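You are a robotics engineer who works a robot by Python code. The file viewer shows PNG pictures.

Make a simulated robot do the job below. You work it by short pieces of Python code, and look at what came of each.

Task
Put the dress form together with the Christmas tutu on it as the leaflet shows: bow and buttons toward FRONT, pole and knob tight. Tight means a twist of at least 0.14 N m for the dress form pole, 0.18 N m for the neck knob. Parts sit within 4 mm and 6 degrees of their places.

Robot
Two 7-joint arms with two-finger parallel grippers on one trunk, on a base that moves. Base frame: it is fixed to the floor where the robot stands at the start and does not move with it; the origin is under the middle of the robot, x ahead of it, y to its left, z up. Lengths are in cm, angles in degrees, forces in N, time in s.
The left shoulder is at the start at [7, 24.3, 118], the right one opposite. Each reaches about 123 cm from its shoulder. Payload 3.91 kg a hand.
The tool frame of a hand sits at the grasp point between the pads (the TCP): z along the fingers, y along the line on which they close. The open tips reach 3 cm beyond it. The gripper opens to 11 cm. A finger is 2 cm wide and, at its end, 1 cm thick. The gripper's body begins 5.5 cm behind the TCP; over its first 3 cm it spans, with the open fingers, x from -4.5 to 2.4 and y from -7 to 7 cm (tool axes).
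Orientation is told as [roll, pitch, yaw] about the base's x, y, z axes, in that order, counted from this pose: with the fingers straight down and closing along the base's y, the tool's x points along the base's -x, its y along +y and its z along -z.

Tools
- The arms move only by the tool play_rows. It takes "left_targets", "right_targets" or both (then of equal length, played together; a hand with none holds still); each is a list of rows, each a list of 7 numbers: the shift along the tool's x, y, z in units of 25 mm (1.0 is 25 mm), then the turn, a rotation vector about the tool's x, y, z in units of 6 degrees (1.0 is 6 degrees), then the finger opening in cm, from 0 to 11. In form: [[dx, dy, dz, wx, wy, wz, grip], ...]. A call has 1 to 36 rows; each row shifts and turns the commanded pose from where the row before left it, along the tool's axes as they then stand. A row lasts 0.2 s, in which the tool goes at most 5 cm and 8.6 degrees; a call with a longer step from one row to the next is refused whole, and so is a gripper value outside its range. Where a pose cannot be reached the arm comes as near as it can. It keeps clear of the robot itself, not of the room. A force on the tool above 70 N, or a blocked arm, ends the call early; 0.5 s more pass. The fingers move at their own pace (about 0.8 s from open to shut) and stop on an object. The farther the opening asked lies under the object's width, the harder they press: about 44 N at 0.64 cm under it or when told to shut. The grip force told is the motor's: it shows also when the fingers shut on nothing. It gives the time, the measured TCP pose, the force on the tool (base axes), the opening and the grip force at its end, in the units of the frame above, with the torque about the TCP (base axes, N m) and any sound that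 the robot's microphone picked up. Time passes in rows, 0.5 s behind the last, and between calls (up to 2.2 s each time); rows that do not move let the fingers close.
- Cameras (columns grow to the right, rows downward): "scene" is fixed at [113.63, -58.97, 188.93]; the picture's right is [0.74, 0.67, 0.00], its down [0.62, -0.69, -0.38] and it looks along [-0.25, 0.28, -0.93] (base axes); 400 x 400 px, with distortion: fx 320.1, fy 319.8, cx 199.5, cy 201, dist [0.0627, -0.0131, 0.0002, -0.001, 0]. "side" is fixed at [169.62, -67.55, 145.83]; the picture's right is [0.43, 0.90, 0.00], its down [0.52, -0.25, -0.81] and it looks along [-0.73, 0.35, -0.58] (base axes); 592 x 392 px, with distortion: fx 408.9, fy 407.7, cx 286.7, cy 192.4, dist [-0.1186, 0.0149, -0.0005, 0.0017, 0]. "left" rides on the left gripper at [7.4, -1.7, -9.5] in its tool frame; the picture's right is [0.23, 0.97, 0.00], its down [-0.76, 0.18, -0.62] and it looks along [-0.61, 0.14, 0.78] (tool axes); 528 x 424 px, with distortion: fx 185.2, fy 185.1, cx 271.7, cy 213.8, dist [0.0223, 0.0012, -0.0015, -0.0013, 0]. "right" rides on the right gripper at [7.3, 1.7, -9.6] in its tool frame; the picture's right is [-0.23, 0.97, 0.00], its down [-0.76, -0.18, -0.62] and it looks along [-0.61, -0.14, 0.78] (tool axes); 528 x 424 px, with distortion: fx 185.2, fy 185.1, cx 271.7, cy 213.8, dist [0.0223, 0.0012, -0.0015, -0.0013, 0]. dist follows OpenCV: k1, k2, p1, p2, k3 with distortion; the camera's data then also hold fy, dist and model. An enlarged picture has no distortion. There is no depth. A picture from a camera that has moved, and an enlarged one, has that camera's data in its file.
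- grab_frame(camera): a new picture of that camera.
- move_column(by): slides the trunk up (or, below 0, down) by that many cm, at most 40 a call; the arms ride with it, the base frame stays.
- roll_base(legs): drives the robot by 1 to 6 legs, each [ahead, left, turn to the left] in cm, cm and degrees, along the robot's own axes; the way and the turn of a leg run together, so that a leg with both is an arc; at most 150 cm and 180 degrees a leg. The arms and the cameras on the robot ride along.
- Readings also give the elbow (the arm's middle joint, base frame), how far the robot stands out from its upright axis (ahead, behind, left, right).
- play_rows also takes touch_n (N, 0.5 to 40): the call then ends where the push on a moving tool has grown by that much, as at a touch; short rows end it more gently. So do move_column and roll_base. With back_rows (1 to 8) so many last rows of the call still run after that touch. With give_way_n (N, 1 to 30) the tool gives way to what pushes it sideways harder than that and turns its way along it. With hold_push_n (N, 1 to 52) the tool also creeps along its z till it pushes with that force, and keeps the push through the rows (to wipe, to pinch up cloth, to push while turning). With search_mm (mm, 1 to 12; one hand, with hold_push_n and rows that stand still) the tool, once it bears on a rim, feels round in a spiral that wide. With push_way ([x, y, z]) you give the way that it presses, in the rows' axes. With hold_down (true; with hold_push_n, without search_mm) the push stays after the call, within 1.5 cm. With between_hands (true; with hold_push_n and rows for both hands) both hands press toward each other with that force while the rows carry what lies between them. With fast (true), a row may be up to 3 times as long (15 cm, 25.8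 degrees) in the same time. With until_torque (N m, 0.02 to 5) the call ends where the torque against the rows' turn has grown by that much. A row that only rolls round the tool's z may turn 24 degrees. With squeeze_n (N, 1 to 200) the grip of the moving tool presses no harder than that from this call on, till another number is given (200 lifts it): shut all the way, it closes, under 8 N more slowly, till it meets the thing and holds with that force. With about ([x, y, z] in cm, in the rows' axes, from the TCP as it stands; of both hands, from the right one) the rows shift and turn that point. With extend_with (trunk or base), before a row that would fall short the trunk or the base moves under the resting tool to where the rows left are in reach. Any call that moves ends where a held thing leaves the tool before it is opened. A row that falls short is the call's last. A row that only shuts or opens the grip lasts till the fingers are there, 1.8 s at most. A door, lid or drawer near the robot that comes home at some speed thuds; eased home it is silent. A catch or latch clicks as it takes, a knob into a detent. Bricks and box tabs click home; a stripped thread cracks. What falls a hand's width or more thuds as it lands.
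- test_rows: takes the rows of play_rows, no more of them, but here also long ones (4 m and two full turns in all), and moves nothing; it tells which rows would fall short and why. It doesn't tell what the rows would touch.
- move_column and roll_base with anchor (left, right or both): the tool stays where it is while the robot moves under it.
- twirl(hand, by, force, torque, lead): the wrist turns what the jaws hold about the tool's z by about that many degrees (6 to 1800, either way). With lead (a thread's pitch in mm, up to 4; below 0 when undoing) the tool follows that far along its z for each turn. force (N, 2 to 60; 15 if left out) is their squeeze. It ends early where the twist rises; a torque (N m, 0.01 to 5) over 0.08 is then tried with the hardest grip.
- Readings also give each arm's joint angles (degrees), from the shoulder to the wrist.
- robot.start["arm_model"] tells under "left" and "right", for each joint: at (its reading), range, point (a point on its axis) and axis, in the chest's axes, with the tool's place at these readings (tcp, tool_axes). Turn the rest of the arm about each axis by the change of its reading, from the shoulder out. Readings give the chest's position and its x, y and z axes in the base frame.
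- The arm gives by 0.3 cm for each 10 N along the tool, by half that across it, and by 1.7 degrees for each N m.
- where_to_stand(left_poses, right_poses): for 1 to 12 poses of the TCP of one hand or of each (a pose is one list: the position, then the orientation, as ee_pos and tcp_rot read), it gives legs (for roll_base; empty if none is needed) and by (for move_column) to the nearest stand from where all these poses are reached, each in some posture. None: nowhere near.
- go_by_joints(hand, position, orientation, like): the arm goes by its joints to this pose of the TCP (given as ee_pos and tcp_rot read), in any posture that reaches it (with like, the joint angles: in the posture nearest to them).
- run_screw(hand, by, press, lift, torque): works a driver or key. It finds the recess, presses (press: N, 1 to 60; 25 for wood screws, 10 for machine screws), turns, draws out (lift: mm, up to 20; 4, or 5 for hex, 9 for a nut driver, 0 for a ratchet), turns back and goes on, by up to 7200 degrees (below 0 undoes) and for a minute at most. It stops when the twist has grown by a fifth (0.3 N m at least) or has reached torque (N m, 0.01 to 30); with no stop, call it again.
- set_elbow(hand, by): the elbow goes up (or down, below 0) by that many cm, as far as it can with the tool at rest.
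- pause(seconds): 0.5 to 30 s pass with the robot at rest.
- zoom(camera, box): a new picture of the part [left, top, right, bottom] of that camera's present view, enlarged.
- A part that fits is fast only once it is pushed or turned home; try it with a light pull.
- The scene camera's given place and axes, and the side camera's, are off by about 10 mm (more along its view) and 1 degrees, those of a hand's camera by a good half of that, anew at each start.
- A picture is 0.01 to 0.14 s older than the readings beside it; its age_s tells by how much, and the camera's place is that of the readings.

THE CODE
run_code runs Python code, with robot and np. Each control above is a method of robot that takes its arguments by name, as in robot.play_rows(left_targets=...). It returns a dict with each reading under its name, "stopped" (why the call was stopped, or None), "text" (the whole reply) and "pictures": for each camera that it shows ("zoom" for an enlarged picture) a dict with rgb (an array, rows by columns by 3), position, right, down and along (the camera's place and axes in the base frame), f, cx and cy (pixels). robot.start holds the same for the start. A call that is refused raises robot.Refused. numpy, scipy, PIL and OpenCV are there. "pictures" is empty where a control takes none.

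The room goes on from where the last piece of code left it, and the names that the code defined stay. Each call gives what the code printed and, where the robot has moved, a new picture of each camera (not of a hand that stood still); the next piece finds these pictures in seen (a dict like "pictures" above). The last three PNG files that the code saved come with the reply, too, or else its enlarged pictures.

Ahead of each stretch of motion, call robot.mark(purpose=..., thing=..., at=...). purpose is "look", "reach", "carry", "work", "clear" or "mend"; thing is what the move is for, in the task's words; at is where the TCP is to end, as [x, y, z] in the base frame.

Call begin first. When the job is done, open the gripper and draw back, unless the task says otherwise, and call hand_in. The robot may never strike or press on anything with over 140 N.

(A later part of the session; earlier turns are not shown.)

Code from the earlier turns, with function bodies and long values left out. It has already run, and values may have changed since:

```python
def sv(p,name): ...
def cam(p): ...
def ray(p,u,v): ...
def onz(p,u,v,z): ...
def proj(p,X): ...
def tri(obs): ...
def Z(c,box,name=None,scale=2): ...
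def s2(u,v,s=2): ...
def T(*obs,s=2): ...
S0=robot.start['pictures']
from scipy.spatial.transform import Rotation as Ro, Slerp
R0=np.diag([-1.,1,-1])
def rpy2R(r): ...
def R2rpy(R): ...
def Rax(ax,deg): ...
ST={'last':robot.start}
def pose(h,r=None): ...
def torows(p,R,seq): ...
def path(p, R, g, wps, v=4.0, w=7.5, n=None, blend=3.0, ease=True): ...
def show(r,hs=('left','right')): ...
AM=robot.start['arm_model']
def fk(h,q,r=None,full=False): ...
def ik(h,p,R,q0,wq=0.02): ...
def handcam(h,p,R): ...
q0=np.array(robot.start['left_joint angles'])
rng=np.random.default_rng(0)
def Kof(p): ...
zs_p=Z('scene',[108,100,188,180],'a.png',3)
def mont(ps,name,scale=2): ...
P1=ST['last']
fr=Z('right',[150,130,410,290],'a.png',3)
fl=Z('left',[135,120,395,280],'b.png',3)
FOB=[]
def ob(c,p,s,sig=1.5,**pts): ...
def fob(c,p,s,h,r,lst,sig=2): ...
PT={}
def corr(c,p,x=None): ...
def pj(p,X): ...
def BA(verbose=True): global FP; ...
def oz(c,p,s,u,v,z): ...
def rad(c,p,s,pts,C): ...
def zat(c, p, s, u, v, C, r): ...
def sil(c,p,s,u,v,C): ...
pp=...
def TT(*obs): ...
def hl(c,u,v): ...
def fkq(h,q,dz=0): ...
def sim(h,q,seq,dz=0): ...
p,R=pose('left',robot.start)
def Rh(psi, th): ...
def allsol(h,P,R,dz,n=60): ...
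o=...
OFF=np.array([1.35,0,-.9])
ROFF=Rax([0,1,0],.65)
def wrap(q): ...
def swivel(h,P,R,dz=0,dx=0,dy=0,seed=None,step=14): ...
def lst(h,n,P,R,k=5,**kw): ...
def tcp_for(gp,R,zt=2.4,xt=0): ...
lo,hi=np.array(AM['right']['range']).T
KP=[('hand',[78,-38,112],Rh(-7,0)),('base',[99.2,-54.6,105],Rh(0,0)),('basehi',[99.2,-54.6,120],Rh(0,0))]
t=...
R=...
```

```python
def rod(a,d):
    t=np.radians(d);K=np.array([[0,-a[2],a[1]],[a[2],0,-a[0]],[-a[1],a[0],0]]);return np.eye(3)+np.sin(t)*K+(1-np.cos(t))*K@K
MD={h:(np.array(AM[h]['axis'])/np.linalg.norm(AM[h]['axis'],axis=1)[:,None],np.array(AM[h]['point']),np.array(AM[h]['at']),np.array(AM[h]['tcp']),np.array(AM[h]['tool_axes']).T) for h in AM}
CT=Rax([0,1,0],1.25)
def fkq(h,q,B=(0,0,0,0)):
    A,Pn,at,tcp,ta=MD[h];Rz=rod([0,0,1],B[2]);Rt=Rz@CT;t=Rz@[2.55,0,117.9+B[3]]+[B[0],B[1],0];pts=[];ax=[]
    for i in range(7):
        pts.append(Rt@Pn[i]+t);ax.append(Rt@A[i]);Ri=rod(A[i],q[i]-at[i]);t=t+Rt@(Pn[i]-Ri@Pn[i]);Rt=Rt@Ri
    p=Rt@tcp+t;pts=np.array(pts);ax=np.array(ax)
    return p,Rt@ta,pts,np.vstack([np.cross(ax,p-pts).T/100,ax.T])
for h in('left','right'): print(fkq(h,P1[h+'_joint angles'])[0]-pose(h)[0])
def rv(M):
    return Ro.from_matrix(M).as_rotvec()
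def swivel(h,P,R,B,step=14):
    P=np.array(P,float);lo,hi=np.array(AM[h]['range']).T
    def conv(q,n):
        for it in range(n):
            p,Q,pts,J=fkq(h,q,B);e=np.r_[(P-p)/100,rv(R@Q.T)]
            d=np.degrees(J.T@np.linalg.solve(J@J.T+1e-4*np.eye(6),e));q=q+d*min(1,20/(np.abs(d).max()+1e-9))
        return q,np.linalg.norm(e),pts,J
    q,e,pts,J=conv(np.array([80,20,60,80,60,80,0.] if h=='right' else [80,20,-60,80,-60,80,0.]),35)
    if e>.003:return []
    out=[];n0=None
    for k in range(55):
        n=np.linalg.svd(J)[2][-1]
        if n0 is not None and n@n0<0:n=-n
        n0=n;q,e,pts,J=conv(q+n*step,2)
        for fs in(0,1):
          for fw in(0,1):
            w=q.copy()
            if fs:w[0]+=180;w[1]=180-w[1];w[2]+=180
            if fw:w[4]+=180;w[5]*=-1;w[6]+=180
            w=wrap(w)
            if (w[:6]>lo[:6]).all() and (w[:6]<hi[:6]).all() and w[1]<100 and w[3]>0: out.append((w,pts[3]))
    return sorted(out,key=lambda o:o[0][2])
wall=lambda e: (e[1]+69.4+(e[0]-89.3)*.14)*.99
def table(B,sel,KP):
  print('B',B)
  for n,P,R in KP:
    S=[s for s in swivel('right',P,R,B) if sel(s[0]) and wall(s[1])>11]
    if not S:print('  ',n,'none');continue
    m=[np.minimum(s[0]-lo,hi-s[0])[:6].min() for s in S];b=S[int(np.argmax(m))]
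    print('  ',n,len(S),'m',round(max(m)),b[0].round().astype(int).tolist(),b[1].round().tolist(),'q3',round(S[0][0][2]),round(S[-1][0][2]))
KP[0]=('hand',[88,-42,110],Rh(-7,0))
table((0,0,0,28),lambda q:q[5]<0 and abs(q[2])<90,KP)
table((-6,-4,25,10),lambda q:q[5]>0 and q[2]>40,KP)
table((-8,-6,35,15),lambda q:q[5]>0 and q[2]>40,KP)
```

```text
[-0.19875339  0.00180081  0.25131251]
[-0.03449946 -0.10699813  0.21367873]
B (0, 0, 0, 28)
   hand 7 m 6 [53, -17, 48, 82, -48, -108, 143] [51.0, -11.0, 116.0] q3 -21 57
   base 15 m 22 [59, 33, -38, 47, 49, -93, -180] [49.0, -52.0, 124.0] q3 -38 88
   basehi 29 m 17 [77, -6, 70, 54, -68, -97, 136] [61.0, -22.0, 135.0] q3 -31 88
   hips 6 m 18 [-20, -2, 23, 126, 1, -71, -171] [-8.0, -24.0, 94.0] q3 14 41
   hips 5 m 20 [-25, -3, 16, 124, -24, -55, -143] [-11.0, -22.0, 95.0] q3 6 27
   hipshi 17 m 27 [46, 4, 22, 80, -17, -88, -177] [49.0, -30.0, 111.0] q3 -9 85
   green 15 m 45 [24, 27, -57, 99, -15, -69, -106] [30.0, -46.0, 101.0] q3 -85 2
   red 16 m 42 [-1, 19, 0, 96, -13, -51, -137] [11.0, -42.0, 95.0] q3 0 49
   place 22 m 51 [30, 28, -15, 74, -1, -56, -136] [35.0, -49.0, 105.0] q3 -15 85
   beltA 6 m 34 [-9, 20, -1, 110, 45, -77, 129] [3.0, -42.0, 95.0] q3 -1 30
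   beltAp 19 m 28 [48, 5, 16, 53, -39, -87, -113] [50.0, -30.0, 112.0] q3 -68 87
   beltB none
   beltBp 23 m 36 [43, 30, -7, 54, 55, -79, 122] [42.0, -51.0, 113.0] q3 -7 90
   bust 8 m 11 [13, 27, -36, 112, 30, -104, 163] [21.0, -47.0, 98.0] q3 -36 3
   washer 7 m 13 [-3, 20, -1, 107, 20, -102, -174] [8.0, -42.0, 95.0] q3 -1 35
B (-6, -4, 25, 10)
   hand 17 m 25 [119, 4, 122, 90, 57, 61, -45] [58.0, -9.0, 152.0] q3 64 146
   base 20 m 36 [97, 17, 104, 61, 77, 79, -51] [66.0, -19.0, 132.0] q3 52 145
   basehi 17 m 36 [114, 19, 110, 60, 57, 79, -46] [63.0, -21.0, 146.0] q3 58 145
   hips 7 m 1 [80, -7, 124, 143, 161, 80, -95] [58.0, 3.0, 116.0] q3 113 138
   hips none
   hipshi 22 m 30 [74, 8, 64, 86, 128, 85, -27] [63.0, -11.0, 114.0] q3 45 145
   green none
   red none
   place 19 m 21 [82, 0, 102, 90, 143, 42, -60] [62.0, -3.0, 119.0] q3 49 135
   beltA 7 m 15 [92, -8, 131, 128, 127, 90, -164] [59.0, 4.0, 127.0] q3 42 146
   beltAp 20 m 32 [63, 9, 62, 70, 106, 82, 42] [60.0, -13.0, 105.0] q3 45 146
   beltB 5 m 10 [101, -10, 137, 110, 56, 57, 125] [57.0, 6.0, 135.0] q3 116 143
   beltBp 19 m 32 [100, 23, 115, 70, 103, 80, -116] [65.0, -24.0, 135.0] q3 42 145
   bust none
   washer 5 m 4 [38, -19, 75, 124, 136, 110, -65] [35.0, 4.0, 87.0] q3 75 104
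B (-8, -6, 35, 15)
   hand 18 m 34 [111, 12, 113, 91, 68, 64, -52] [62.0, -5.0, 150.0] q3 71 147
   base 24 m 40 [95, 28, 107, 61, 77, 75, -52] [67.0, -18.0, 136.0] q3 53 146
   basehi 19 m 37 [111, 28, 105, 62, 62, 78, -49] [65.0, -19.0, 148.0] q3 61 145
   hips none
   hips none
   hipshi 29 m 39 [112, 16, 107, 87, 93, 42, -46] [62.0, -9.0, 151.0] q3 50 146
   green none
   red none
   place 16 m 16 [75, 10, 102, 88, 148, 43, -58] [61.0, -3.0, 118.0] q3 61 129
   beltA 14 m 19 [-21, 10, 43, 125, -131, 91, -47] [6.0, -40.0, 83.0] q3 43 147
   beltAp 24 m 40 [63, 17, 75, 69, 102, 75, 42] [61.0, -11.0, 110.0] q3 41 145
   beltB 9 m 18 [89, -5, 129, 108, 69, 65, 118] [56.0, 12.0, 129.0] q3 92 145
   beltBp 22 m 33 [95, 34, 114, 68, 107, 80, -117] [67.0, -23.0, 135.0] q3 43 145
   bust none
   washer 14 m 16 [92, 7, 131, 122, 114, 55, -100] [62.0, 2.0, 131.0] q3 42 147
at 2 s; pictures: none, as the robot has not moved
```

```python
import time
def best(P,R,B,sel,h='right'):
    l,u=np.array(AM[h]['range']).T
    S=[s for s in swivel(h,P,R,B,step=12) if sel(s[0]) and wall(s[1])>11 and (s[1][2]>98 or s[1][0]<30)]
    if not S:return -1,None,None
    m=[np.minimum(s[0]-l,u-s[0])[:6].min() for s in S];i=int(np.argmax(m));return m[i],S[i][0],S[i][1]
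IT=[('hips',[48.5,-47.7,86.5],[(-90,35),(-125,35)]),('green',[77.3,-10.2,84.6],[(-50,50),(-80,50)]),('red',[75.3,-49.6,81.5],[(-75,50)]),('belt',[59,-27,81],[(50,30),(80,30),(185,30)]),('bust',[58.7,-14.5,86],[(0,0),(-20,20),(130,20)]),('washer',[57.7,-38,80.4],[(0,0)]),('base',[99.2,-54.6,102.6],[(0,0)])]
t0=time.time()
for B in[(-4,0,20,0),(-4,0,30,0),(-4,0,30,-10),(-6,0,40,5)]:
    print(B)
    for n,g,al in IT:
        for a,t in al:
            m,q,e=best(tcp_for(g,Rh(a,t)),Rh(a,t),B,lambda q:q[5]>0 and q[4]>0 and q[2]>70)
            print('  ',n,a,t,round(m),None if q is None else (q.round().astype(int).tolist(),e.round().tolist()))
print(time.time()-t0)
```

```text
(-4, 0, 20, 0)
   hips -90 35 3 ([119, -2, 133, 141, 159, 16, -74], [58.0, -4.0, 142.0])
   hips -125 35 -1 None
   green -50 50 -1 None
   green -80 50 -1 None
   red -75 50 -1 None
   belt 50 30 -1 None
   belt 80 30 -1 None
   belt 185 30 8 ([111, -15, 135, 117, 53, 59, 123], [56.0, 8.0, 134.0])
   bust 0 0 -1 None
   bust -20 20 -1 None
   bust 130 20 -1 None
   washer 0 0 3 ([78, -20, 100, 129, 108, 87, -90], [54.0, 12.0, 106.0])
   base 0 0 35 ([106, 15, 107, 59, 66, 80, -50], [65.0, -19.0, 131.0])
(-4, 0, 30, 0)
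   hips -90 35 1 ([94, -3, 114, 143, 126, 41, -32], [62.0, 10.0, 120.0])
   hips -125 35 10 ([122, 13, 126, 134, 34, 10, 73], [62.0, -7.0, 143.0])
   green -50 50 -1 None
   green -80 50 -1 None
   red -75 50 -1 None
   belt 50 30 7 ([124, 20, 134, 137, 113, 61, -177], [63.0, -13.0, 143.0])
   belt 80 30 12 ([158, 48, 135, 131, 60, 18, -170], [50.0, -46.0, 148.0])
   belt 185 30 18 ([107, -5, 128, 120, 57, 59, 116], [60.0, 11.0, 131.0])
   bust 0 0 -1 None
   bust -20 20 -1 None
   bust 130 20 -1 None
   washer 0 0 13 ([79, -7, 104, 131, 109, 86, -96], [60.0, 12.0, 106.0])
   base 0 0 39 ([112, 26, 107, 64, 60, 76, -53], [67.0, -18.0, 134.0])
(-4, 0, 30, -10)
   hips -90 35 -1 None
   hips -125 35 7 ([113, -1, 108, 137, 60, 32, 43], [60.0, 6.0, 127.0])
   green -50 50 -1 None
   green -80 50 -1 None
   red -75 50 -1 None
   belt 50 30 -1 None
   belt 80 30 10 ([154, 28, 130, 134, 66, 37, -169], [49.0, -30.0, 148.0])
   belt 185 30 18 ([123, -3, 129, 124, 41, 56, 125], [56.0, 7.0, 135.0])
   bust 0 0 -1 None
   bust -20 20 -1 None
   bust 130 20 11 ([138, -7, 136, 133, 60, 56, 170], [47.0, 6.0, 146.0])
   washer 0 0 10 ([87, -6, 96, 134, 97, 88, -98], [61.0, 12.0, 104.0])
   base 0 0 37 ([123, 26, 110, 61, 47, 78, -47], [64.0, -20.0, 132.0])
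(-6, 0, 40, 5)
   hips -90 35 5 ([67, 3, 109, 139, 128, 62, -15], [57.0, 14.0, 100.0])
   hips -125 35 13 ([119, 28, 122, 131, 53, 7, 55], [66.0, -8.0, 143.0])
   green -50 50 -1 None
   green -80 50 6 ([103, -17, 135, 109, 7, 25, 106], [47.0, 30.0, 132.0])
   red -75 50 27 ([87, 10, 120, 111, 134, 17, -35], [64.0, 11.0, 117.0])
   belt 50 30 11 ([100, 20, 126, 133, 119, 85, -169], [67.0, 2.0, 129.0])
   belt 80 30 17 ([113, 29, 127, 127, 96, 69, 169], [68.0, -8.0, 138.0])
   belt 185 30 16 ([109, 14, 131, 118, 53, 49, 118], [64.0, 7.0, 137.0])
   bust 0 0 -1 None
   bust -20 20 0 ([120, -1, 142, 144, 148, 39, -107], [54.0, 17.0, 147.0])
   bust 130 20 10 ([128, 16, 137, 130, 72, 42, 156], [60.0, 0.0, 152.0])
   washer 0 0 17 ([75, 7, 110, 127, 114, 85, -98], [61.0, 12.0, 107.0])
   base 0 0 41 ([112, 39, 106, 62, 60, 73, -54], [68.0, -17.0, 137.0])
1.9510085582733154
at 2 s; pictures: none, as the robot has not moved
```

```python
def sim(h,q,seq,B=(0,0,0,0)):
    q=np.array(q,float);lo,hi=np.array(AM[h]['range']).T;out=[]
    for P,Q,g in seq:
        for it in range(8):
            p,R,pts,J=fkq(h,q,B);e=np.r_[(P-p)/100,rv(Q@R.T)]
            w=np.ones(7)
            for k in range(3):
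                dq=np.degrees(w*((J*w).T@np.linalg.solve((J*w)@(J*w).T+1e-4*np.eye(6),e)))
                bad=((q+dq>hi)&(dq>0))|((q+dq<lo)&(dq<0))
                if not bad.any():break
                w[bad]=0
            q=np.clip(q+dq*min(1,15/(np.abs(dq).max()+1e-9)),lo,hi)
        p,R,pts,J=fkq(h,q,B);out.append((q.copy(),pts[3],np.linalg.norm(P-p)+.3*np.degrees(np.linalg.norm(rv(Q@R.T))),np.vstack([pts,p])))
    return out
def skel(o): 
    P=o[3][[1,3,5,7]];return np.vstack([np.linspace(P[i],P[i+1],12) for i in range(3)])
def rep(o,k=4):
    for i in list(range(0,len(o)-1,k))+[len(o)-1]: print('  ',i,o[i][0].round().astype(int).tolist(),o[i][1].round().tolist(),'err',round(o[i][2],1))
pdir=(pp['bot']-pp['top']);pdir/=np.linalg.norm(pdir);pyaw=np.degrees(np.arctan2(pdir[1],pdir[0]))
gp=pp['bot']-pdir*12.2;print(gp,pyaw)
RLp=rpy2R([0,0,pyaw]);hov=np.r_[gp[:2],93]
HO=np.array([87,-44,99.5])
for dz in(0,28):
    B=(0,0,0,dz);up=np.array([0,0,dz])
    p,R=pose('right');sr=path(p+up,R,11,[([75,-50,113+dz/2],rpy2R([0,0,70]),8),([87,-44,121],rpy2R([0,0,172]),4)],w=8.2)
    p,R=pose('left');sl=path(p+up,R,11,[([72,-3,104+dz/2],rpy2R([-10,-4,40]),8),(hov,RLp,3.5)],n=len(sr))
    o1=sim('right',P1['right_joint angles'],sr,B);o2=sim('left',P1['left_joint angles'],sl,B);print('dz',dz);rep(o1);rep(o2)
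    print([round(np.linalg.norm(skel(a)[:,None]-skel(b)[None],axis=2).min()) for a,b in zip(o1,o2)])
    s3=path(np.r_[gp[:2],83.5],RLp,0,[(np.r_[gp[:2],93],RLp,0),(HO,Rh(-98,90),0)]);o3=sim('left',o2[-1][0],s3,B);rep(o3,3)
    print([round(np.linalg.norm(skel(o1[-1])[:,None]-skel(b)[None],axis=2).min()) for b in o3])
    if dz==0: print(robot.test_rows(left_targets=torows(*pose('left'),sl),right_targets=torows(*pose('right'),sr))['text'])
```

```text
[ 49.39334833 -21.75750158  81.86270205] 82.6874283314695
dz 0
   0 [75, -19, 65, 128, 90, 115, 72] [59.0, -10.0, 105.0] err 0.0
   4 [77, -22, 63, 116, 92, 115, 56] [59.0, -7.0, 108.0] err 0.0
   8 [81, -22, 63, 102, 95, 115, 38] [59.0, -7.0, 111.0] err 0.0
   12 [84, -22, 63, 95, 95, 115, 12] [59.0, -7.0, 113.0] err 0.0
   16 [87, -22, 63, 89, 95, 115, -16] [60.0, -7.0, 116.0] err 0.0
   20 [90, -22, 64, 82, 95, 115, -43] [60.0, -7.0, 119.0] err 0.0
   22 [90, -21, 65, 81, 95, 115, -50] [60.0, -7.0, 119.0] err 0.0
   0 [86, 27, -71, 67, -82, 76, -144] [58.0, 45.0, 115.0] err 0.0
   4 [88, 31, -77, 87, -91, 76, -112] [56.0, 49.0, 116.0] err 0.0
   8 [89, 31, -82, 102, -97, 82, -81] [56.0, 49.0, 117.0] err 0.0
   12 [90, 27, -85, 111, -97, 90, -51] [58.0, 45.0, 117.0] err 0.0
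   16 [87, 19, -87, 115, -98, 92, -22] [61.0, 38.0, 115.0] err 0.0
   20 [83, 9, -89, 116, -98, 93, 5] [62.0, 29.0, 111.0] err 0.0
   22 [82, 6, -89, 115, -98, 93, 11] [62.0, 27.0, 110.0] err 0.0
[47, 44, 41, 38, 34, 31, 28, 25, 21, 18, 15, 12, 9, 6, 3, 1, 1, 3, 3, 4, 6, 7, 8]
   0 [77, 7, -95, 113, -105, 89, 10] [61.0, 27.0, 105.0] err 0.0
   3 [81, 7, -88, 114, -99, 90, 9] [62.0, 27.0, 109.0] err 0.0
   6 [75, 9, -81, 105, -101, 75, -4] [60.0, 29.0, 104.0] err 0.0
   9 [68, 7, -73, 93, -97, 60, -20] [59.0, 28.0, 98.0] err 0.0
   12 [61, 0, -62, 77, -84, 51, -44] [56.0, 21.0, 93.0] err 0.0
   15 [58, -13, -47, 54, -69, 53, -72] [54.0, 10.0, 92.0] err 0.0
   16 [58, -14, -46, 51, -67, 54, -75] [53.0, 9.0, 92.0] err 0.0
[15, 13, 10, 8, 8, 9, 9, 11, 13, 15, 17, 20, 22, 23, 22, 22, 22]
left hand would fall short: row 11, 12, 13, 14, 15 (row 11: the arm would meet the other arm; short by 1.5 cm and 2.0 degrees; the last pose is in reach with the trunk moved by 15.0 cm; with extend_with the robot looks for a place from which the rows are in reach)
right hand would fall short: row 14, 15 (row 14: the arm would meet the other arm; short by 0.6 cm and 4.0 degrees; another posture of the arm reaches the last pose; with extend_with the robot looks for a place from which the rows are in reach)
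dz 28
   0 [74, -19, 65, 128, 90, 115, 72] [59.0, -10.0, 133.0] err 0.0
   4 [72, -23, 65, 118, 98, 113, 58] [57.0, -6.0, 131.0] err 0.0
   8 [70, -23, 63, 104, 106, 112, 41] [57.0, -6.0, 129.0] err 0.0
   12 [67, -22, 61, 98, 110, 111, 16] [56.0, -7.0, 127.0] err 0.0
   16 [65, -21, 58, 93, 114, 111, -11] [56.0, -7.0, 126.0] err 0.0
   20 [63, -20, 54, 87, 119, 111, -37] [55.0, -9.0, 124.0] err 0.0
   22 [63, -19, 53, 86, 120, 111, -44] [55.0, -9.0, 123.0] err 0.0
   0 [86, 27, -71, 67, -82, 76, -144] [58.0, 45.0, 143.0] err 0.0
   4 [85, 32, -78, 88, -93, 73, -111] [56.0, 50.0, 142.0] err 0.0
   8 [83, 32, -85, 103, -104, 78, -79] [56.0, 50.0, 140.0] err 0.0
   12 [78, 26, -90, 110, -110, 84, -50] [57.0, 45.0, 135.0] err 0.0
   16 [71, 18, -94, 110, -116, 86, -25] [57.0, 38.0, 128.0] err 0.0
   20 [61, 10, -97, 105, -122, 87, -4] [55.0, 30.0, 119.0] err 0.0
   22 [58, 8, -97, 103, -124, 87, 1] [54.0, 28.0, 117.0] err 0.0
[47, 45, 41, 38, 35, 32, 29, 26, 23, 19, 16, 13, 10, 8, 5, 3, 3, 4, 5, 7, 9, 11, 11]
   0 [54, 7, -101, 96, -128, 81, -1] [51.0, 27.0, 113.0] err 0.0
   3 [58, 8, -96, 102, -124, 83, -1] [54.0, 28.0, 116.0] err 0.0
   6 [55, 9, -87, 93, -118, 65, -16] [52.0, 29.0, 115.0] err 0.0
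   9 [51, 6, -78, 79, -102, 49, -38] [51.0, 26.0, 112.0] err 0.0
   12 [47, -4, -63, 58, -79, 48, -73] [48.0, 17.0, 110.0] err 0.0
   15 [61, -17, -90, 23, -6, 56, -116] [52.0, 5.0, 121.0] err 1.6
   16 [61, -17, -90, 23, -5, 57, -117] [52.0, 5.0, 121.0] err 2.6
[18, 16, 13, 11, 10, 11, 12, 13, 15, 17, 18, 19, 20, 18, 15, 11, 11]
at 2 s; pictures: scene, side
```

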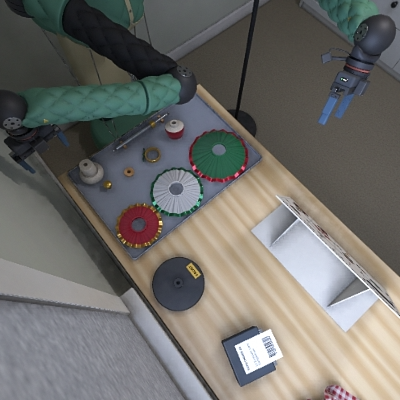

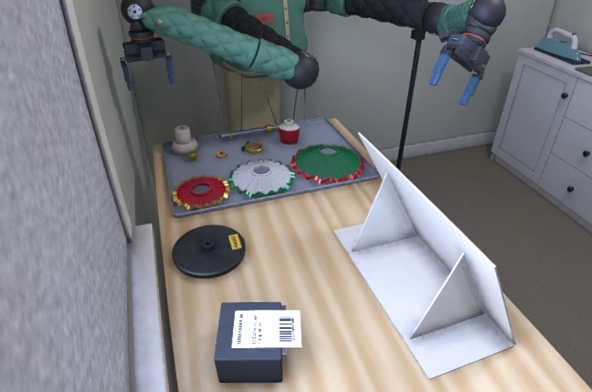

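```python
def mind(a,b): return round(float(np.linalg.norm(skel(a)[:,None]-skel(b)[None],axis=2).min()))
def standd(o): return round(float(np.linalg.norm(skel(o)[:,:2]-[45.2,49.3],axis=1).min()),1)
p,R=pose('right');sr=path(p,R,11,[([68,-50,106],rpy2R([0,0,50]),8),([89,-47,105],rpy2R([0,0,160]),4)],w=8.2)
p,R=pose('left');sl=path(p,R,11,[([94,-7,106],rpy2R([-14,-6,15]),9),([80,-9,100],rpy2R([0,0,60]),5)],n=len(sr))
o1=sim('right',P1['right_joint angles'],sr);o2=sim('left',P1['left_joint angles'],sl);rep(o1);rep(o2)
print([mind(a,b) for a,b in zip(o1,o2)],[standd(b) for b in o2])
print(robot.test_rows(left_targets=torows(*pose('left'),sl),right_targets=torows(*pose('right'),sr))['text'])
q=o2[-1][0]
for z in(5,10,15,20): o=sim('left',q,[sl[-1]],(0,0,0,z));q=o[-1][0]
rep(o);B=(0,0,0,20);oR=sim('right',o1[-1][0],[(sr[-1][0]+[0,0,20],sr[-1][1],0)],B)[-1]
s=path(*sl[-1],[(hov,RLp,3.5)]);o=sim('left',q,s,B);rep(o);print([mind(oR,b) for b in o],[standd(b) for b in o])
s3=path(np.r_[gp[:2],83.5],RLp,0,[(np.r_[gp[:2],92],RLp,0),([86,-44,100],Rh(-85,90),0)]);o3=sim('left',o[-1][0],s3,B);rep(o3,3);print([mind(oR,b) for b in o3])
o4=sim('right',oR[0],path(sr[-1][0]+[0,0,20],sr[-1][1],0,[([86,-44,112],Rh(5,0),0)]),B);rep(o4);print(mind(o4[-1],o3[-1]))
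```

```text
0 [74, -19, 65, 128, 90, 115, 72] [59.0, -10.0, 105.0] err 0.0
   4 [74, -23, 63, 118, 95, 114, 58] [58.0, -6.0, 105.0] err 0.0
   8 [74, -23, 62, 107, 100, 114, 38] [58.0, -6.0, 105.0] err 0.4
   12 [73, -22, 60, 99, 104, 115, 14] [58.0, -7.0, 104.0] err 0.0
   16 [73, -20, 58, 90, 108, 115, -10] [58.0, -9.0, 104.0] err 0.0
   20 [74, -17, 56, 81, 112, 114, -33] [59.0, -11.0, 105.0] err 0.0
   21 [74, -17, 56, 81, 113, 114, -34] [59.0, -12.0, 105.0] err 0.0
   0 [87, 26, -71, 66, -82, 76, -145] [58.0, 45.0, 116.0] err 0.0
   4 [88, 23, -76, 72, -89, 77, -127] [59.0, 42.0, 117.0] err 0.0
   8 [90, 18, -82, 75, -93, 81, -110] [61.0, 38.0, 118.0] err 0.0
   12 [90, 18, -84, 80, -94, 85, -89] [61.0, 37.0, 118.0] err 0.0
   16 [90, 18, -86, 85, -94, 89, -68] [61.0, 37.0, 118.0] err 0.0
   20 [89, 18, -87, 89, -92, 93, -49] [61.0, 37.0, 117.0] err 0.0
   21 [89, 18, -87, 90, -92, 93, -48] [61.0, 37.0, 117.0] err 0.0
[47, 46, 44, 42, 40, 39, 37, 36, 34, 33, 31, 30, 28, 27, 25, 24, 22, 21, 20, 19, 18, 18] [9.1, 9.4, 10.0, 10.6, 11.4, 12.3, 13.3, 14.5, 15.4, 15.8, 15.9, 15.8, 15.7, 15.6, 15.6, 15.6, 15.6, 15.6, 15.6, 15.6, 15.7, 15.7]
every row is in reach
   0 [78, 17, -94, 86, -101, 82, -50] [60.0, 36.0, 126.0] err 0.0
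   0 [78, 17, -94, 87, -102, 82, -48] [60.0, 36.0, 126.0] err 0.0
   4 [75, 15, -96, 99, -107, 83, -24] [59.0, 34.0, 123.0] err 0.0
   8 [70, 9, -98, 107, -113, 85, 1] [59.0, 29.0, 118.0] err 0.0
   10 [68, 7, -99, 108, -115, 86, 7] [58.0, 27.0, 117.0] err 0.0
[19, 17, 15, 12, 10, 10, 10, 10, 12, 13, 13] [16.1, 16.2, 16.4, 16.8, 17.5, 18.2, 19.2, 20.3, 21.5, 22.5, 22.8]
   0 [64, 7, -103, 103, -120, 81, 4] [56.0, 27.0, 113.0] err 0.0
   3 [67, 8, -98, 106, -116, 81, 4] [58.0, 28.0, 116.0] err 0.0
   6 [63, 10, -90, 99, -117, 63, -5] [56.0, 30.0, 113.0] err 0.0
   9 [59, 8, -82, 88, -110, 45, -19] [54.0, 29.0, 110.0] err 0.0
   12 [52, 2, -71, 72, -88, 33, -49] [52.0, 22.0, 105.0] err 0.0
   15 [47, -13, -50, 50, -66, 40, -88] [47.0, 10.0, 103.0] err 0.0
   16 [47, -14, -48, 47, -64, 41, -91] [47.0, 8.0, 104.0] err 0.0
[21, 18, 15, 14, 13, 13, 13, 14, 15, 17, 19, 20, 22, 23, 24, 24, 24]
   0 [73, -17, 56, 81, 113, 114, -36] [59.0, -11.0, 124.0] err 0.0
   4 [63, -21, 56, 87, 118, 110, -57] [55.0, -8.0, 116.0] err 0.0
   5 [63, -21, 56, 87, 119, 110, -58] [55.0, -8.0, 116.0] err 0.0
12
at 2 s; pictures: scene, side
```

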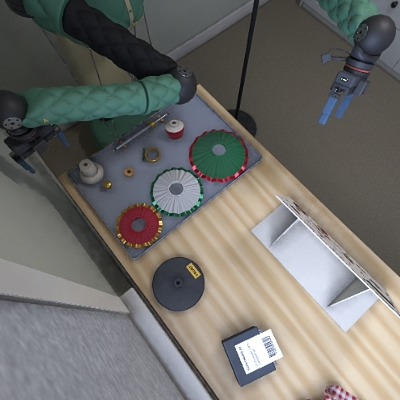

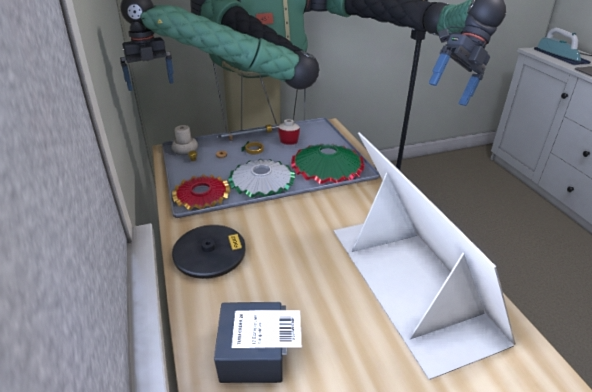

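```python
def ok(**kw):
    t=robot.test_rows(**kw)['text']
    if 'every row is in reach' not in t: print('TEST:',t);return False
    return True
p,R=pose('right');sr=path(p,R,11,[([68,-50,112],rpy2R([0,0,55]),8),([87,-45,123],rpy2R([0,0,175]),4)],w=8.2)
p,R=pose('left');sl=path(p,R,11,[([94,-7,106],rpy2R([-14,-6,15]),9),([80,-8,101],rpy2R([0,0,60]),5)],n=len(sr))
o1=sim('right',P1['right_joint angles'],sr);o2=sim('left',P1['left_joint angles'],sl);print([mind(a,b) for a,b in zip(o1,o2)],[standd(b) for b in o2])
kw=dict(left_targets=torows(*pose('left'),sl),right_targets=torows(*pose('right'),sr))
if ok(**kw):
    robot.mark(purpose='reach',thing='dress form pole',at=[80,-8,101])
    r=robot.play_rows(**kw);show(r);rep(o1,99);rep(o2,99)
```

```text
[47, 46, 44, 42, 40, 37, 35, 34, 32, 30, 29, 28, 27, 26, 25, 24, 23, 22, 21, 20, 19, 18, 18, 17] [9.1, 9.4, 9.8, 10.4, 11.1, 11.9, 12.8, 13.7, 14.7, 15.5, 15.8, 15.8, 15.6, 15.5, 15.4, 15.3, 15.2, 15.2, 15.1, 15.1, 15.0, 15.0, 15.0, 14.9]
t 8.9 stopped None
left [79.88, -8.19, 101.19] [0.1, -0.3, 59.9] F [0.4, -0.2, -0.1] T [0.0, -0.01, -0.02] open 4.99 gf 0.1 
   q [89.8, 18.7, -86.2, 90.7, -90.9, 93.9, -48.2] elbow [59.54, 37.98, 117.94]
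right [86.76, -45.29, 123.57] [-0.1, 0.2, 174.8] F [-0.7, 0.7, -0.3] T [0.0, 0.03, 0.02] open 3.97 gf 0.0 
   q [97.2, -22.1, 72.2, 79.5, 87.8, 110.8, -53.7] elbow [58.02, -7.21, 125.59]
   left joints allow a turn about the tool's z of: [120.0, -220.0] | right joints allow a turn about the tool's z of: [220.0, -120.0] | the left upper arm leant on something, up to 25 N | stops so far: 1 | chest [1.36, 0.14, 117.7]
   0 [75, -19, 65, 128, 90, 115, 72] [59.0, -10.0, 105.0] err 0.0
   23 [92, -21, 66, 79, 93, 115, -53] [60.0, -8.0, 121.0] err 0.0
   0 [87, 26, -71, 66, -82, 76, -145] [58.0, 45.0, 116.0] err 0.0
   23 [90, 19, -86, 90, -91, 93, -49] [61.0, 38.0, 117.0] err 0.0
at 9 s; pictures: scene, right, left, side
```

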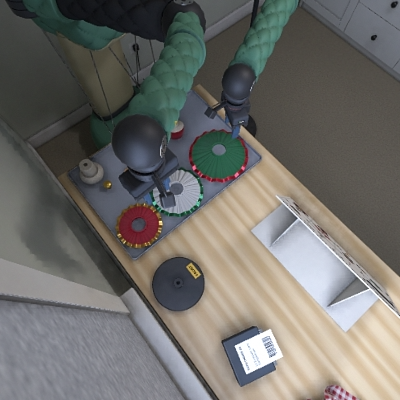

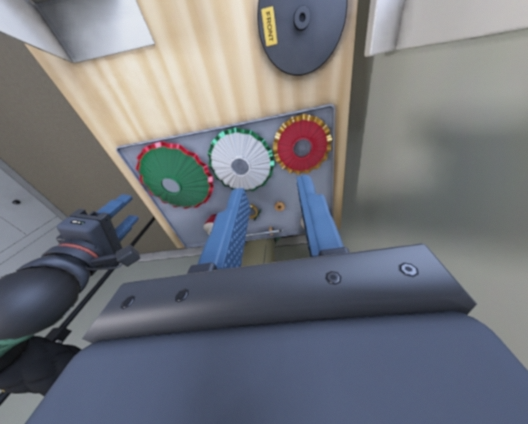

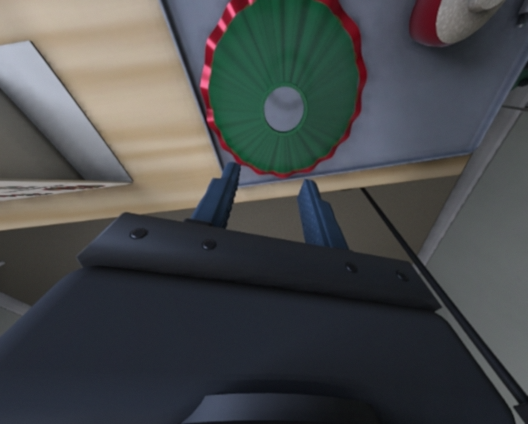

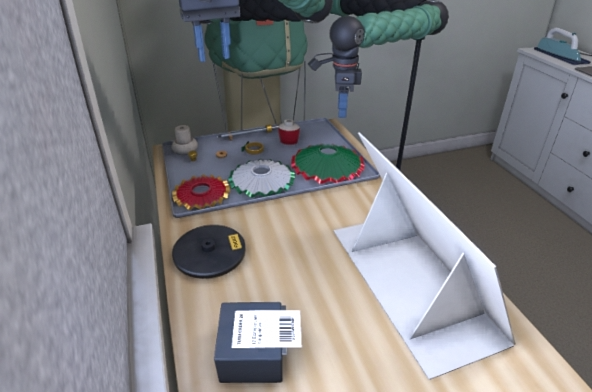

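```python
P2=ST['last']
r2a=Z('right',[240,0,350,88],'a.png')
r2b=Z('right',[150,110,350,270],'b.png',3)
l2a=Z('left',[210,70,360,190],'c.png')
```

```text
at 9 s; pictures: a.png, b.png, c.png
```

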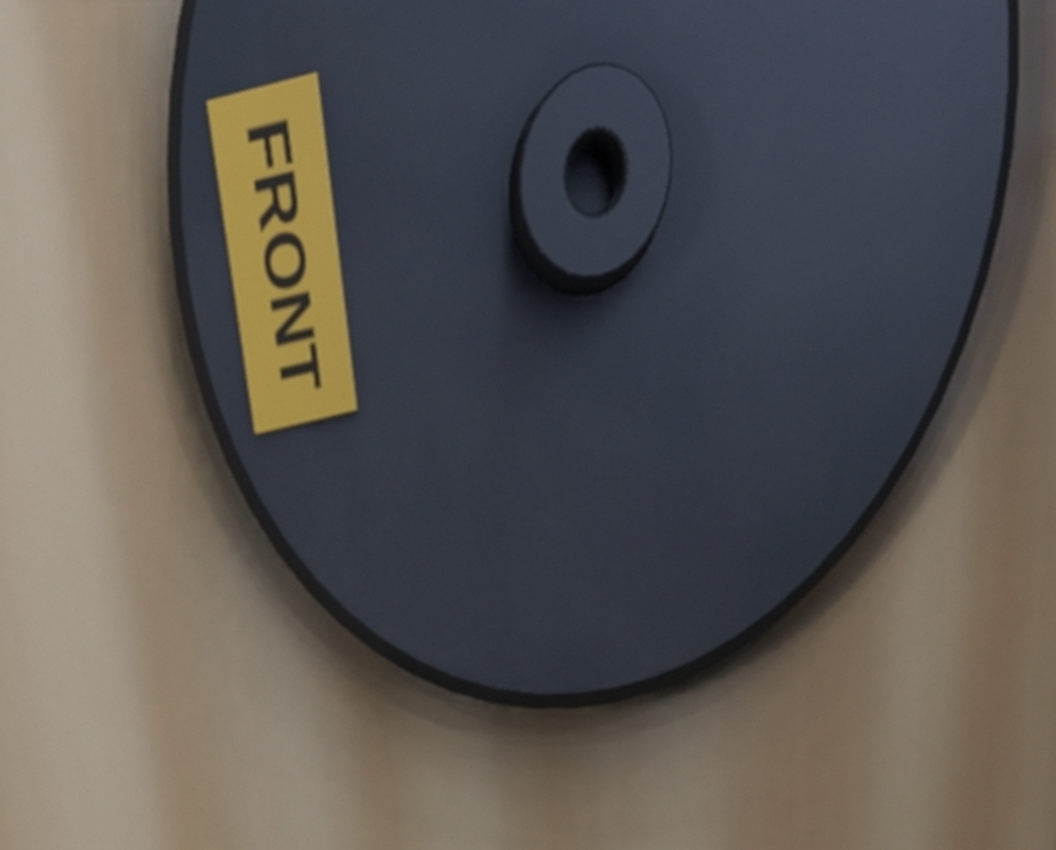

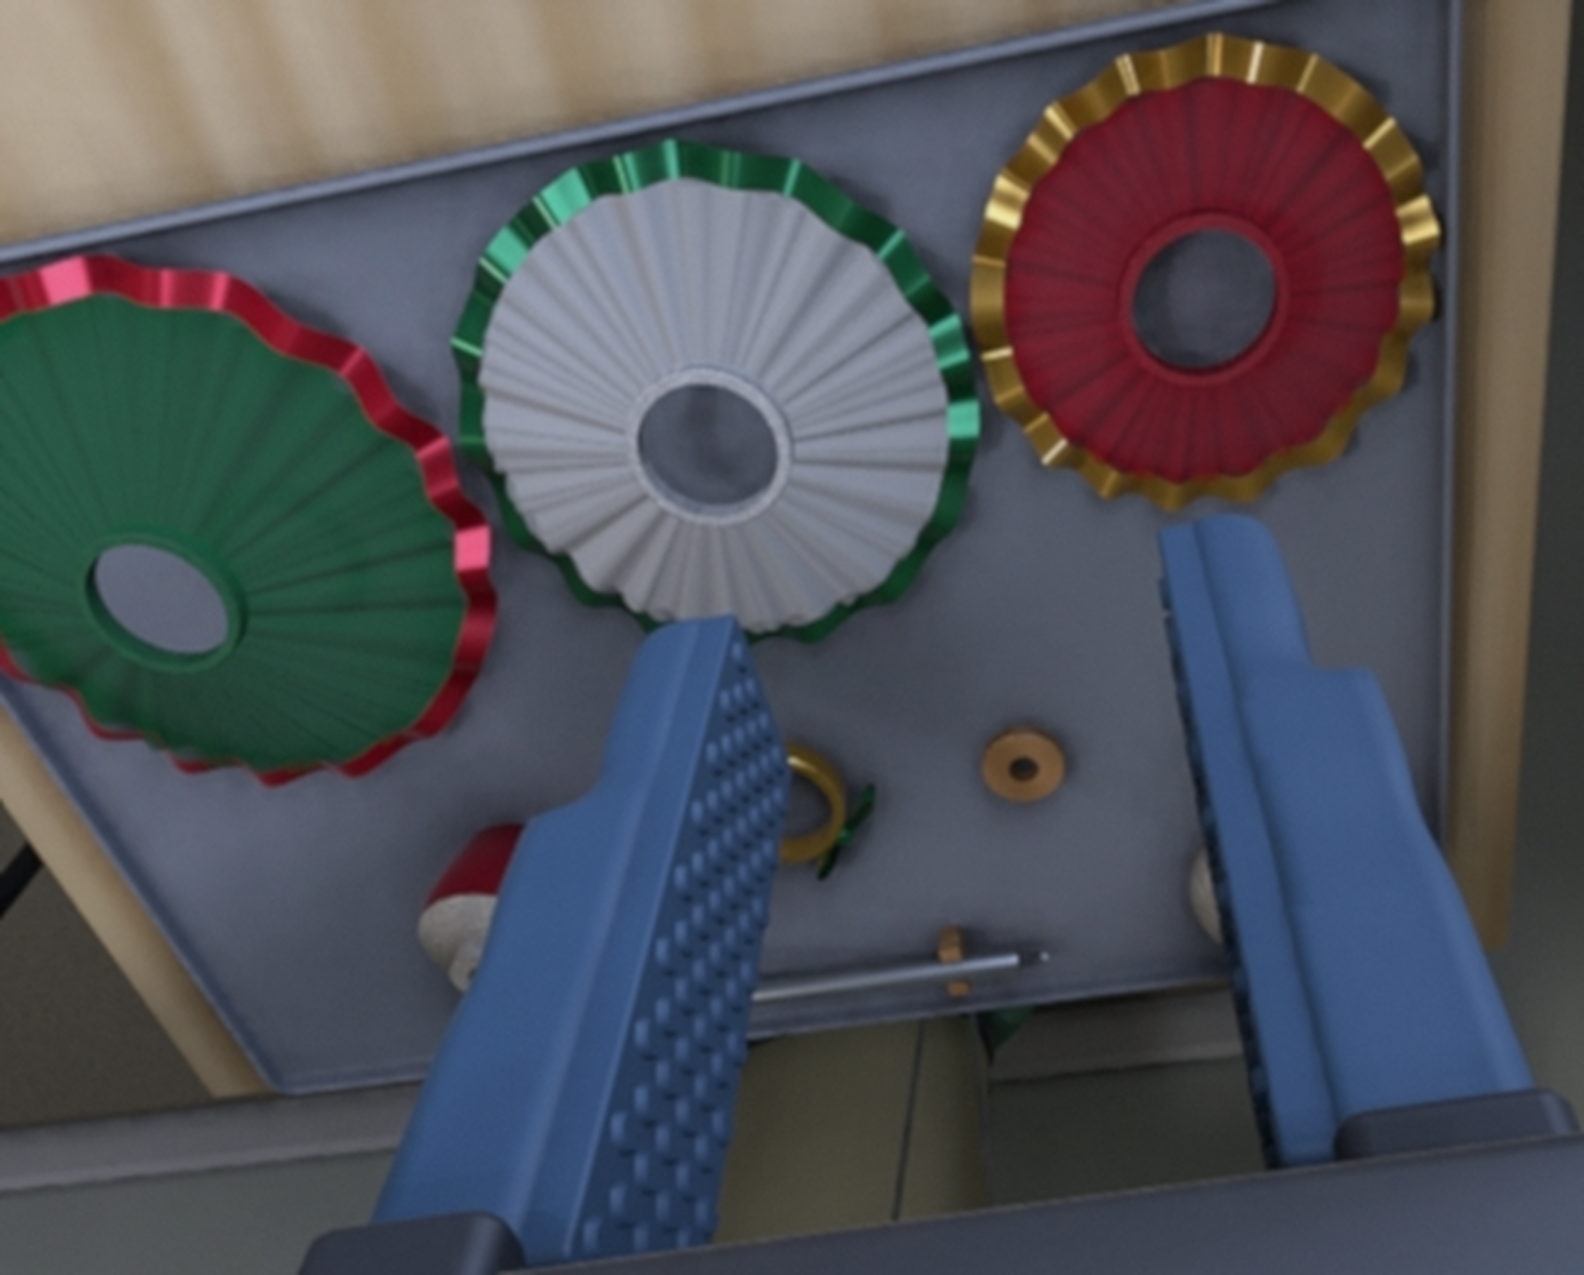

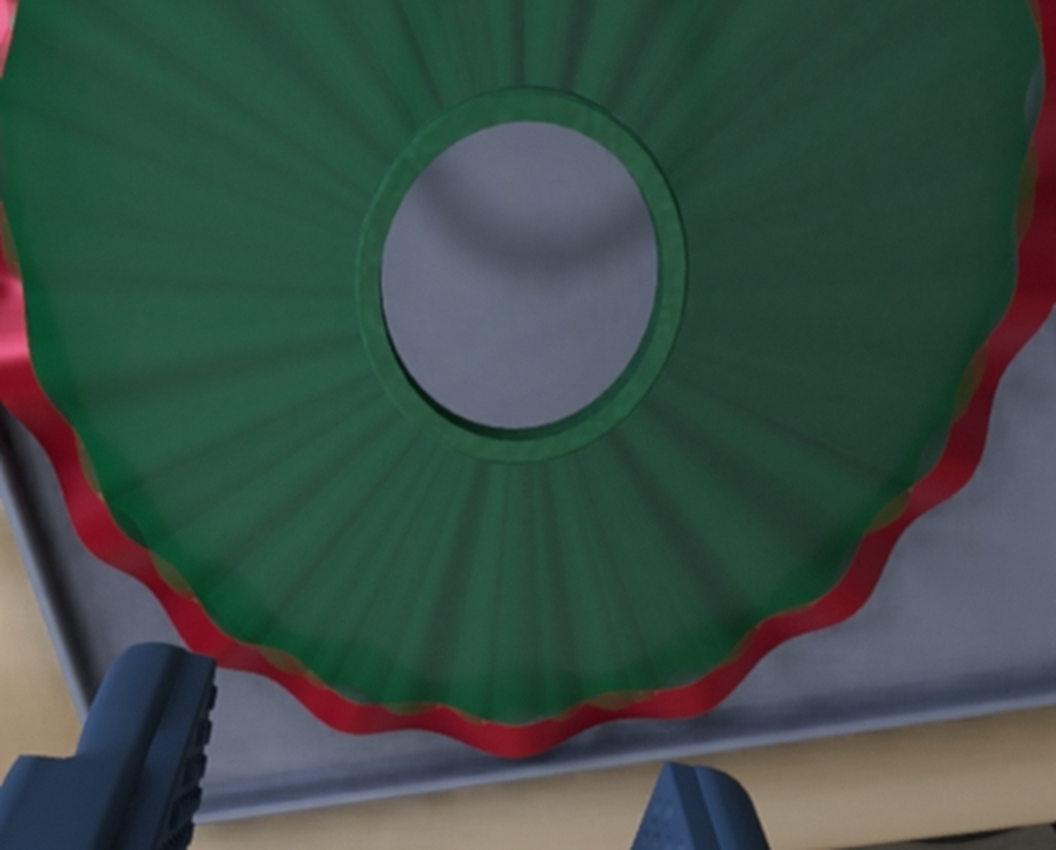

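```python
def ecorr(c,p,s,n,r,u,v):
    q=corr(c,cam(p));a=np.linspace(0,2*np.pi,72,endpoint=False);uv=np.array([pj(q,PT[n]+[r*np.cos(t),r*np.sin(t),0]) for t in a])
    d=(pj(q,PT[n])-(uv.max(0)+uv.min(0))/2)*s;return (u+d[0],v+d[1])
ob('right',r2a,2,2,base=(596,172),Fo=(206,101),Fi=(317,72),Ti=(357,409),To=(255,434))
ob('right',r2b,3,3,white=ecorr('right',r2b,3,'white',2.95,712,446),red=ecorr('right',r2b,3,'red',2.95,1205,300),washer=(1023,768),ptop=(1048,957),green=ecorr('right',r2b,3,'green',2.95,163,600))
ob('left',l2a,2,3,green=ecorr('left',l2a,2,'green',2.5,520,281))
fob('right',r2b,3,'right',P2,[(1,-1,735,615),(-1,-1,791,757),(1,1,1160,532)],3)
fob('left',l2a,2,'left',P2,[(1,-1,216,659),(1,1,669,762)],3)
BA()
robot.mark(purpose='reach',thing='dress form pole',at=[87,-45,123])
r=robot.set_elbow(hand='right',by=22);show(r)
```

```text
scene [-0.13 -0.11  1.18 -1.05 -0.45 -0.21] [0.53 0.38 0.13 0.2  0.26 0.08]
side [-0.11  0.27  0.07  0.36 -0.42  0.15] [0.31 0.4  0.13 0.2  0.14 0.09]
left [-0.02  0.95 -0.36  0.43  0.31 -0.48] [0.07 0.05 0.12 0.18 0.23 0.14]
right [-0.03 -0.33 -0.37  0.21 -0.33 -0.59] [0.05 0.05 0.1  0.11 0.1  0.16]
FP [0.98 3.   0.12] rms 1.22
bust [ 58.81 -14.48  87.92] [0.13 0.09 0.17]
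washer [ 57.78 -38.02  81.08] [0.07 0.05 0.12]
belt [ 59.18 -27.08  81.52] [0.1  0.06 0.14]
ptop [ 47.59 -36.1   81.97] [0.1  0.06 0.15]
A1 [ 46.96 -31.6   82.09] [0.1  0.08 0.22]
A2 [ 49.15 -31.91  82.08] [0.1  0.07 0.15]
hips [ 48.58 -47.65  88.3 ] [0.07 0.05 0.12]
knob [ 56.72 -46.87  83.37] [0.07 0.05 0.16]
base [ 99.26 -54.54  82.81] [0.08 0.09 0.15]
Ti [ 97.45 -49.13  81.6 ] [0.08 0.08 0.14]
To [ 97.78 -46.97  81.62] [0.08 0.08 0.14]
Fo [102.71 -47.64  81.58] [0.08 0.09 0.14]
Fi [102.43 -49.81  81.58] [0.08 0.09 0.14]
green [ 77.48 -10.33  85.3 ] [0.09 0.08 0.13]
white [ 76.27 -31.72  83.52] [0.15 0.09 0.16]
red [ 75.41 -49.61  81.93] [0.11 0.07 0.13]
[(('right', 'A1'), [2.0, -0.2]), (('right', 'finger', -1, 1), [-1.4, -2.4]), (('right', 'finger', 1, -1), [6.3, 2.0]), (('right', 'finger', -1, -1), [6.5, 6.4]), (('right', 'finger', 1, 1), [7.0, 1.9]), (('left', 'finger', 1, -1), [-4.1, -4.1]), (('left', 'finger', 1, 1), [-0.1, -2.9])]
t 11.1 stopped None
left [79.9, -8.18, 101.2] [0.2, -0.3, 59.9] F [-0.5, -0.2, 0.4] T [-0.02, 0.01, 0.01] open 4.99 gf 0.1 
   q [89.7, 18.7, -86.2, 90.6, -91.0, 93.8, -48.3] elbow [59.42, 38.05, 118.09]
right [86.85, -45.2, 123.41] [-0.1, 0.2, 174.8] F [0.4, 0.2, -0.2] T [0.0, 0.02, 0.02] open 3.97 gf 0.0 
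   q [126.6, -18.9, 120.0, 79.4, 53.6, 82.2, -43.7] elbow [49.93, -9.67, 147.3]
   stops so far: 1 | chest [1.26, 0.04, 117.89]
at 11 s; pictures: scene, side
```

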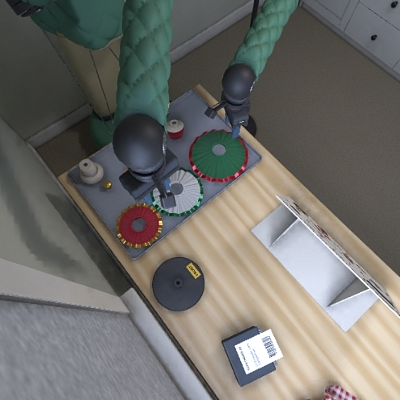

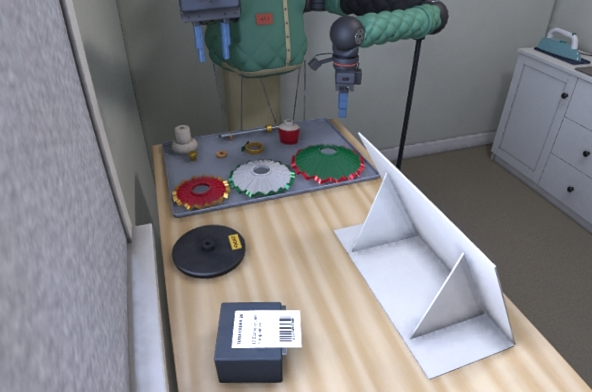

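```python
g=robot.grab_frame(camera='right');print([k for k in g])
def mount(h,p,r):
    P,R=pose(h,r);return (R.T@(p['position']-P)).round(2),(R.T@p['along']).round(4),(R.T@p['right']).round(4)
for h in('left','right'):
    print(h,mount(h,S0[h],robot.start))
    print(h,mount(h,P2['pictures'][h],P2))
    print(h,mount(h,robot.grab_frame(camera=h)['pictures'][h],r))
print(mount('left',P1['pictures']['left'],P1),mount('left',fl,P1),mount('right',fr,P1),mount('right',r2b,P2),mount('left',l2a,P2),sep='\n')
```

```text
['stopped', 'text', 'taken', 'pictures']
left (array([ 7.57, -1.82, -9.69]), array([-0.6046,  0.1419,  0.7838]), array([0.2301, 0.9731, 0.0013]))
Traceback (most recent call last):
  File "code28", line 7, in <module>
    print(h,mount(h,P2['pictures'][h],P2))
                    ~~~~~~~~~~~~~~^^^
KeyError: 'left'
at 11 s; pictures: none, as the robot has not moved
```

```python
for h in('left','right'):
    print(h,mount(h,S0[h],robot.start))
    print(h,mount(h,robot.grab_frame(camera=h)['pictures'][h],r))
print(mount('left',fl,P1),mount('right',fr,P1),mount('right',r2b,P2),mount('left',l2a,P2),sep='\n')
print(g['text'],g['taken'],list(P2['pictures']))
```

```text
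left (array([ 7.57, -1.82, -9.69]), array([-0.6046,  0.1419,  0.7838]), array([0.2301, 0.9731, 0.0013]))
left (array([ 7.43, -1.63, -9.36]), array([-0.6067,  0.1419,  0.7822]), array([2.289e-01, 9.735e-01, 8.000e-04]))
right (array([ 7.17,  1.71, -9.59]), array([-0.6082, -0.1404,  0.7813]), array([-2.256e-01,  9.742e-01, -5.000e-04]))
right (array([ 7.21,  1.68, -9.6 ]), array([-0.6078, -0.14  ,  0.7816]), array([-0.2266,  0.974 , -0.0017]))
(array([ 7.69, -1.75, -9.65]), array([-0.6069,  0.142 ,  0.7819]), array([ 2.276e-01,  9.737e-01, -3.000e-04]))
(array([ 7.19,  1.81, -9.58]), array([-0.6085, -0.1417,  0.7808]), array([-2.264e-01,  9.740e-01,  4.000e-04]))
(array([ 7.28,  1.52, -9.5 ]), array([-0.6068, -0.1396,  0.7826]), array([-2.246e-01,  9.744e-01, -5.000e-04]))
(array([ 7.44, -1.63, -9.37]), array([-0.607 ,  0.1428,  0.7818]), array([ 2.286e-01,  9.736e-01, -4.000e-04]))
taken  []
at 11 s; pictures: none, as the robot has not moved
```

```python
def Bn(al,rt):
    al=np.array(al)/np.linalg.norm(al);rt=np.array(rt)-al*(al@rt);rt/=np.linalg.norm(rt);return np.c_[rt,np.cross(al,rt),al]
MNT={'left':(np.array([7.43,-1.72,-9.52]),Bn([-.6067,.1421,.7821],[.2282,.9736,0])),'right':(np.array([7.27,1.69,-9.58]),Bn([-.6075,-.1405,.7818],[-.2258,.9742,0]))}
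def tcpcam(h,p):
    B=np.array([p['right'],p['down'],p['along']]).T;U,_,Vt=np.linalg.svd(B);R=U@Vt@MNT[h][1].T
    return np.array(p['position'])-R@MNT[h][0],R
for i,o in enumerate(FOB):
    if o[0] in('left','right'): FOB[i]=(o[0],o[1],*tcpcam(o[0],o[1]),*o[4:])
BA()
def curB(): return (0,0,0,ST['last']['chest position'][2]-117.9)
def qs(h): return ST['last'][h+'_joint angles']
z=PT['ptop'][2]
pp={n:oz('scene',zs_p,3,*x,z) for n,x in dict(top=(80,762),tsh=(124,729),c1=(630,379),c2=(698,337),bsh=(884,208),bthr=(908,193),bot=(919,186)).items()}
pdir=(pp['bot']-pp['top']);pdir/=np.linalg.norm(pdir);pyaw=np.degrees(np.arctan2(pdir[1],pdir[0]));gp=pp['bot']-pdir*12.2;RLp=rpy2R([0,0,pyaw]);print(gp,pyaw)
s=path(*pose('left'),5,[([62,-18,99],rpy2R([0,0,75]),4),(np.r_[gp[:2],92],RLp,3.5)],v=3.6)
o=sim('left',qs('left'),s,curB());rep(o);oR=sim('right',qs('right'),[(*pose('right'),0)])[0];print([mind(oR,b) for b in o],[standd(b) for b in o])
kw=dict(left_targets=torows(*pose('left'),s))
if ok(**kw):
    robot.mark(purpose='reach',thing='dress form pole',at=np.r_[gp[:2],92].tolist())
    r=robot.play_rows(**kw);show(r,['left'])
```

```text
scene [-0.17 -0.12  1.21 -1.05 -0.43 -0.21] [0.47 0.37 0.13 0.19 0.23 0.07]
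side [-0.12  0.28  0.11  0.37 -0.42  0.16] [0.28 0.39 0.13 0.2  0.13 0.08]
left [ 0.04  0.77 -0.58  0.15  0.2  -0.43] [0.06 0.05 0.09 0.15 0.2  0.12]
right [ 0.08 -0.28 -0.31  0.26 -0.39 -0.67] [0.03 0.04 0.08 0.1  0.09 0.12]
FP [0.98 3.   0.1 ] rms 0.53
bust [ 58.81 -14.5   87.94] [0.12 0.09 0.16]
washer [ 57.79 -38.03  81.1 ] [0.07 0.04 0.12]
belt [ 59.18 -27.09  81.54] [0.09 0.06 0.13]
ptop [ 47.61 -36.11  82.  ] [0.08 0.06 0.15]
A1 [ 46.98 -31.61  82.13] [0.09 0.08 0.22]
A2 [ 49.17 -31.92  82.11] [0.09 0.06 0.15]
hips [ 48.61 -47.64  88.33] [0.07 0.05 0.12]
knob [ 56.72 -46.86  83.4 ] [0.07 0.05 0.15]
base [ 99.24 -54.54  82.82] [0.08 0.07 0.15]
Ti [ 97.43 -49.13  81.61] [0.08 0.07 0.14]
To [ 97.76 -46.97  81.63] [0.07 0.07 0.13]
Fo [102.69 -47.64  81.59] [0.07 0.08 0.14]
Fi [102.41 -49.81  81.59] [0.07 0.08 0.14]
green [ 77.45 -10.37  85.31] [0.08 0.08 0.12]
white [ 76.26 -31.73  83.53] [0.15 0.09 0.16]
red [ 75.39 -49.61  81.94] [0.11 0.06 0.14]
[(('right', 'A1'), [2.2, -0.2]), (('right', 'finger', -1, -1), [0.5, 3.9])]
[ 49.45605572 -21.79724556  81.99738088] 82.7134952445637
   0 [90, 18, -86, 91, -91, 94, -47] [61.0, 38.0, 117.0] err 0.0
   4 [88, 15, -87, 102, -91, 93, -22] [61.0, 35.0, 116.0] err 0.0
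   8 [86, 10, -89, 111, -95, 92, 1] [62.0, 30.0, 113.0] err 0.0
   11 [83, 6, -92, 115, -98, 91, 11] [62.0, 27.0, 111.0] err 0.0
[32, 31, 30, 29, 28, 28, 28, 30, 30, 30, 29, 29] [15.2, 15.5, 16.0, 16.7, 17.6, 18.6, 19.5, 20.4, 21.2, 22.2, 23.1, 23.4]
t 14.0 stopped None
left [49.39, -21.86, 92.22] [0.0, -0.1, 83.1] F [-0.3, -0.5, -0.6] T [-0.01, -0.03, -0.01] open 3.56 gf 0.1 
   q [83.2, 6.5, -91.4, 115.5, -97.6, 91.2, 11.9] elbow [60.81, 26.55, 111.53]
   left joints allow a turn about the tool's z of: [180.0, -160.0] | stops so far: 1 | chest [1.22, -0.13, 117.85]
at 14 s; pictures: scene, left, side
```

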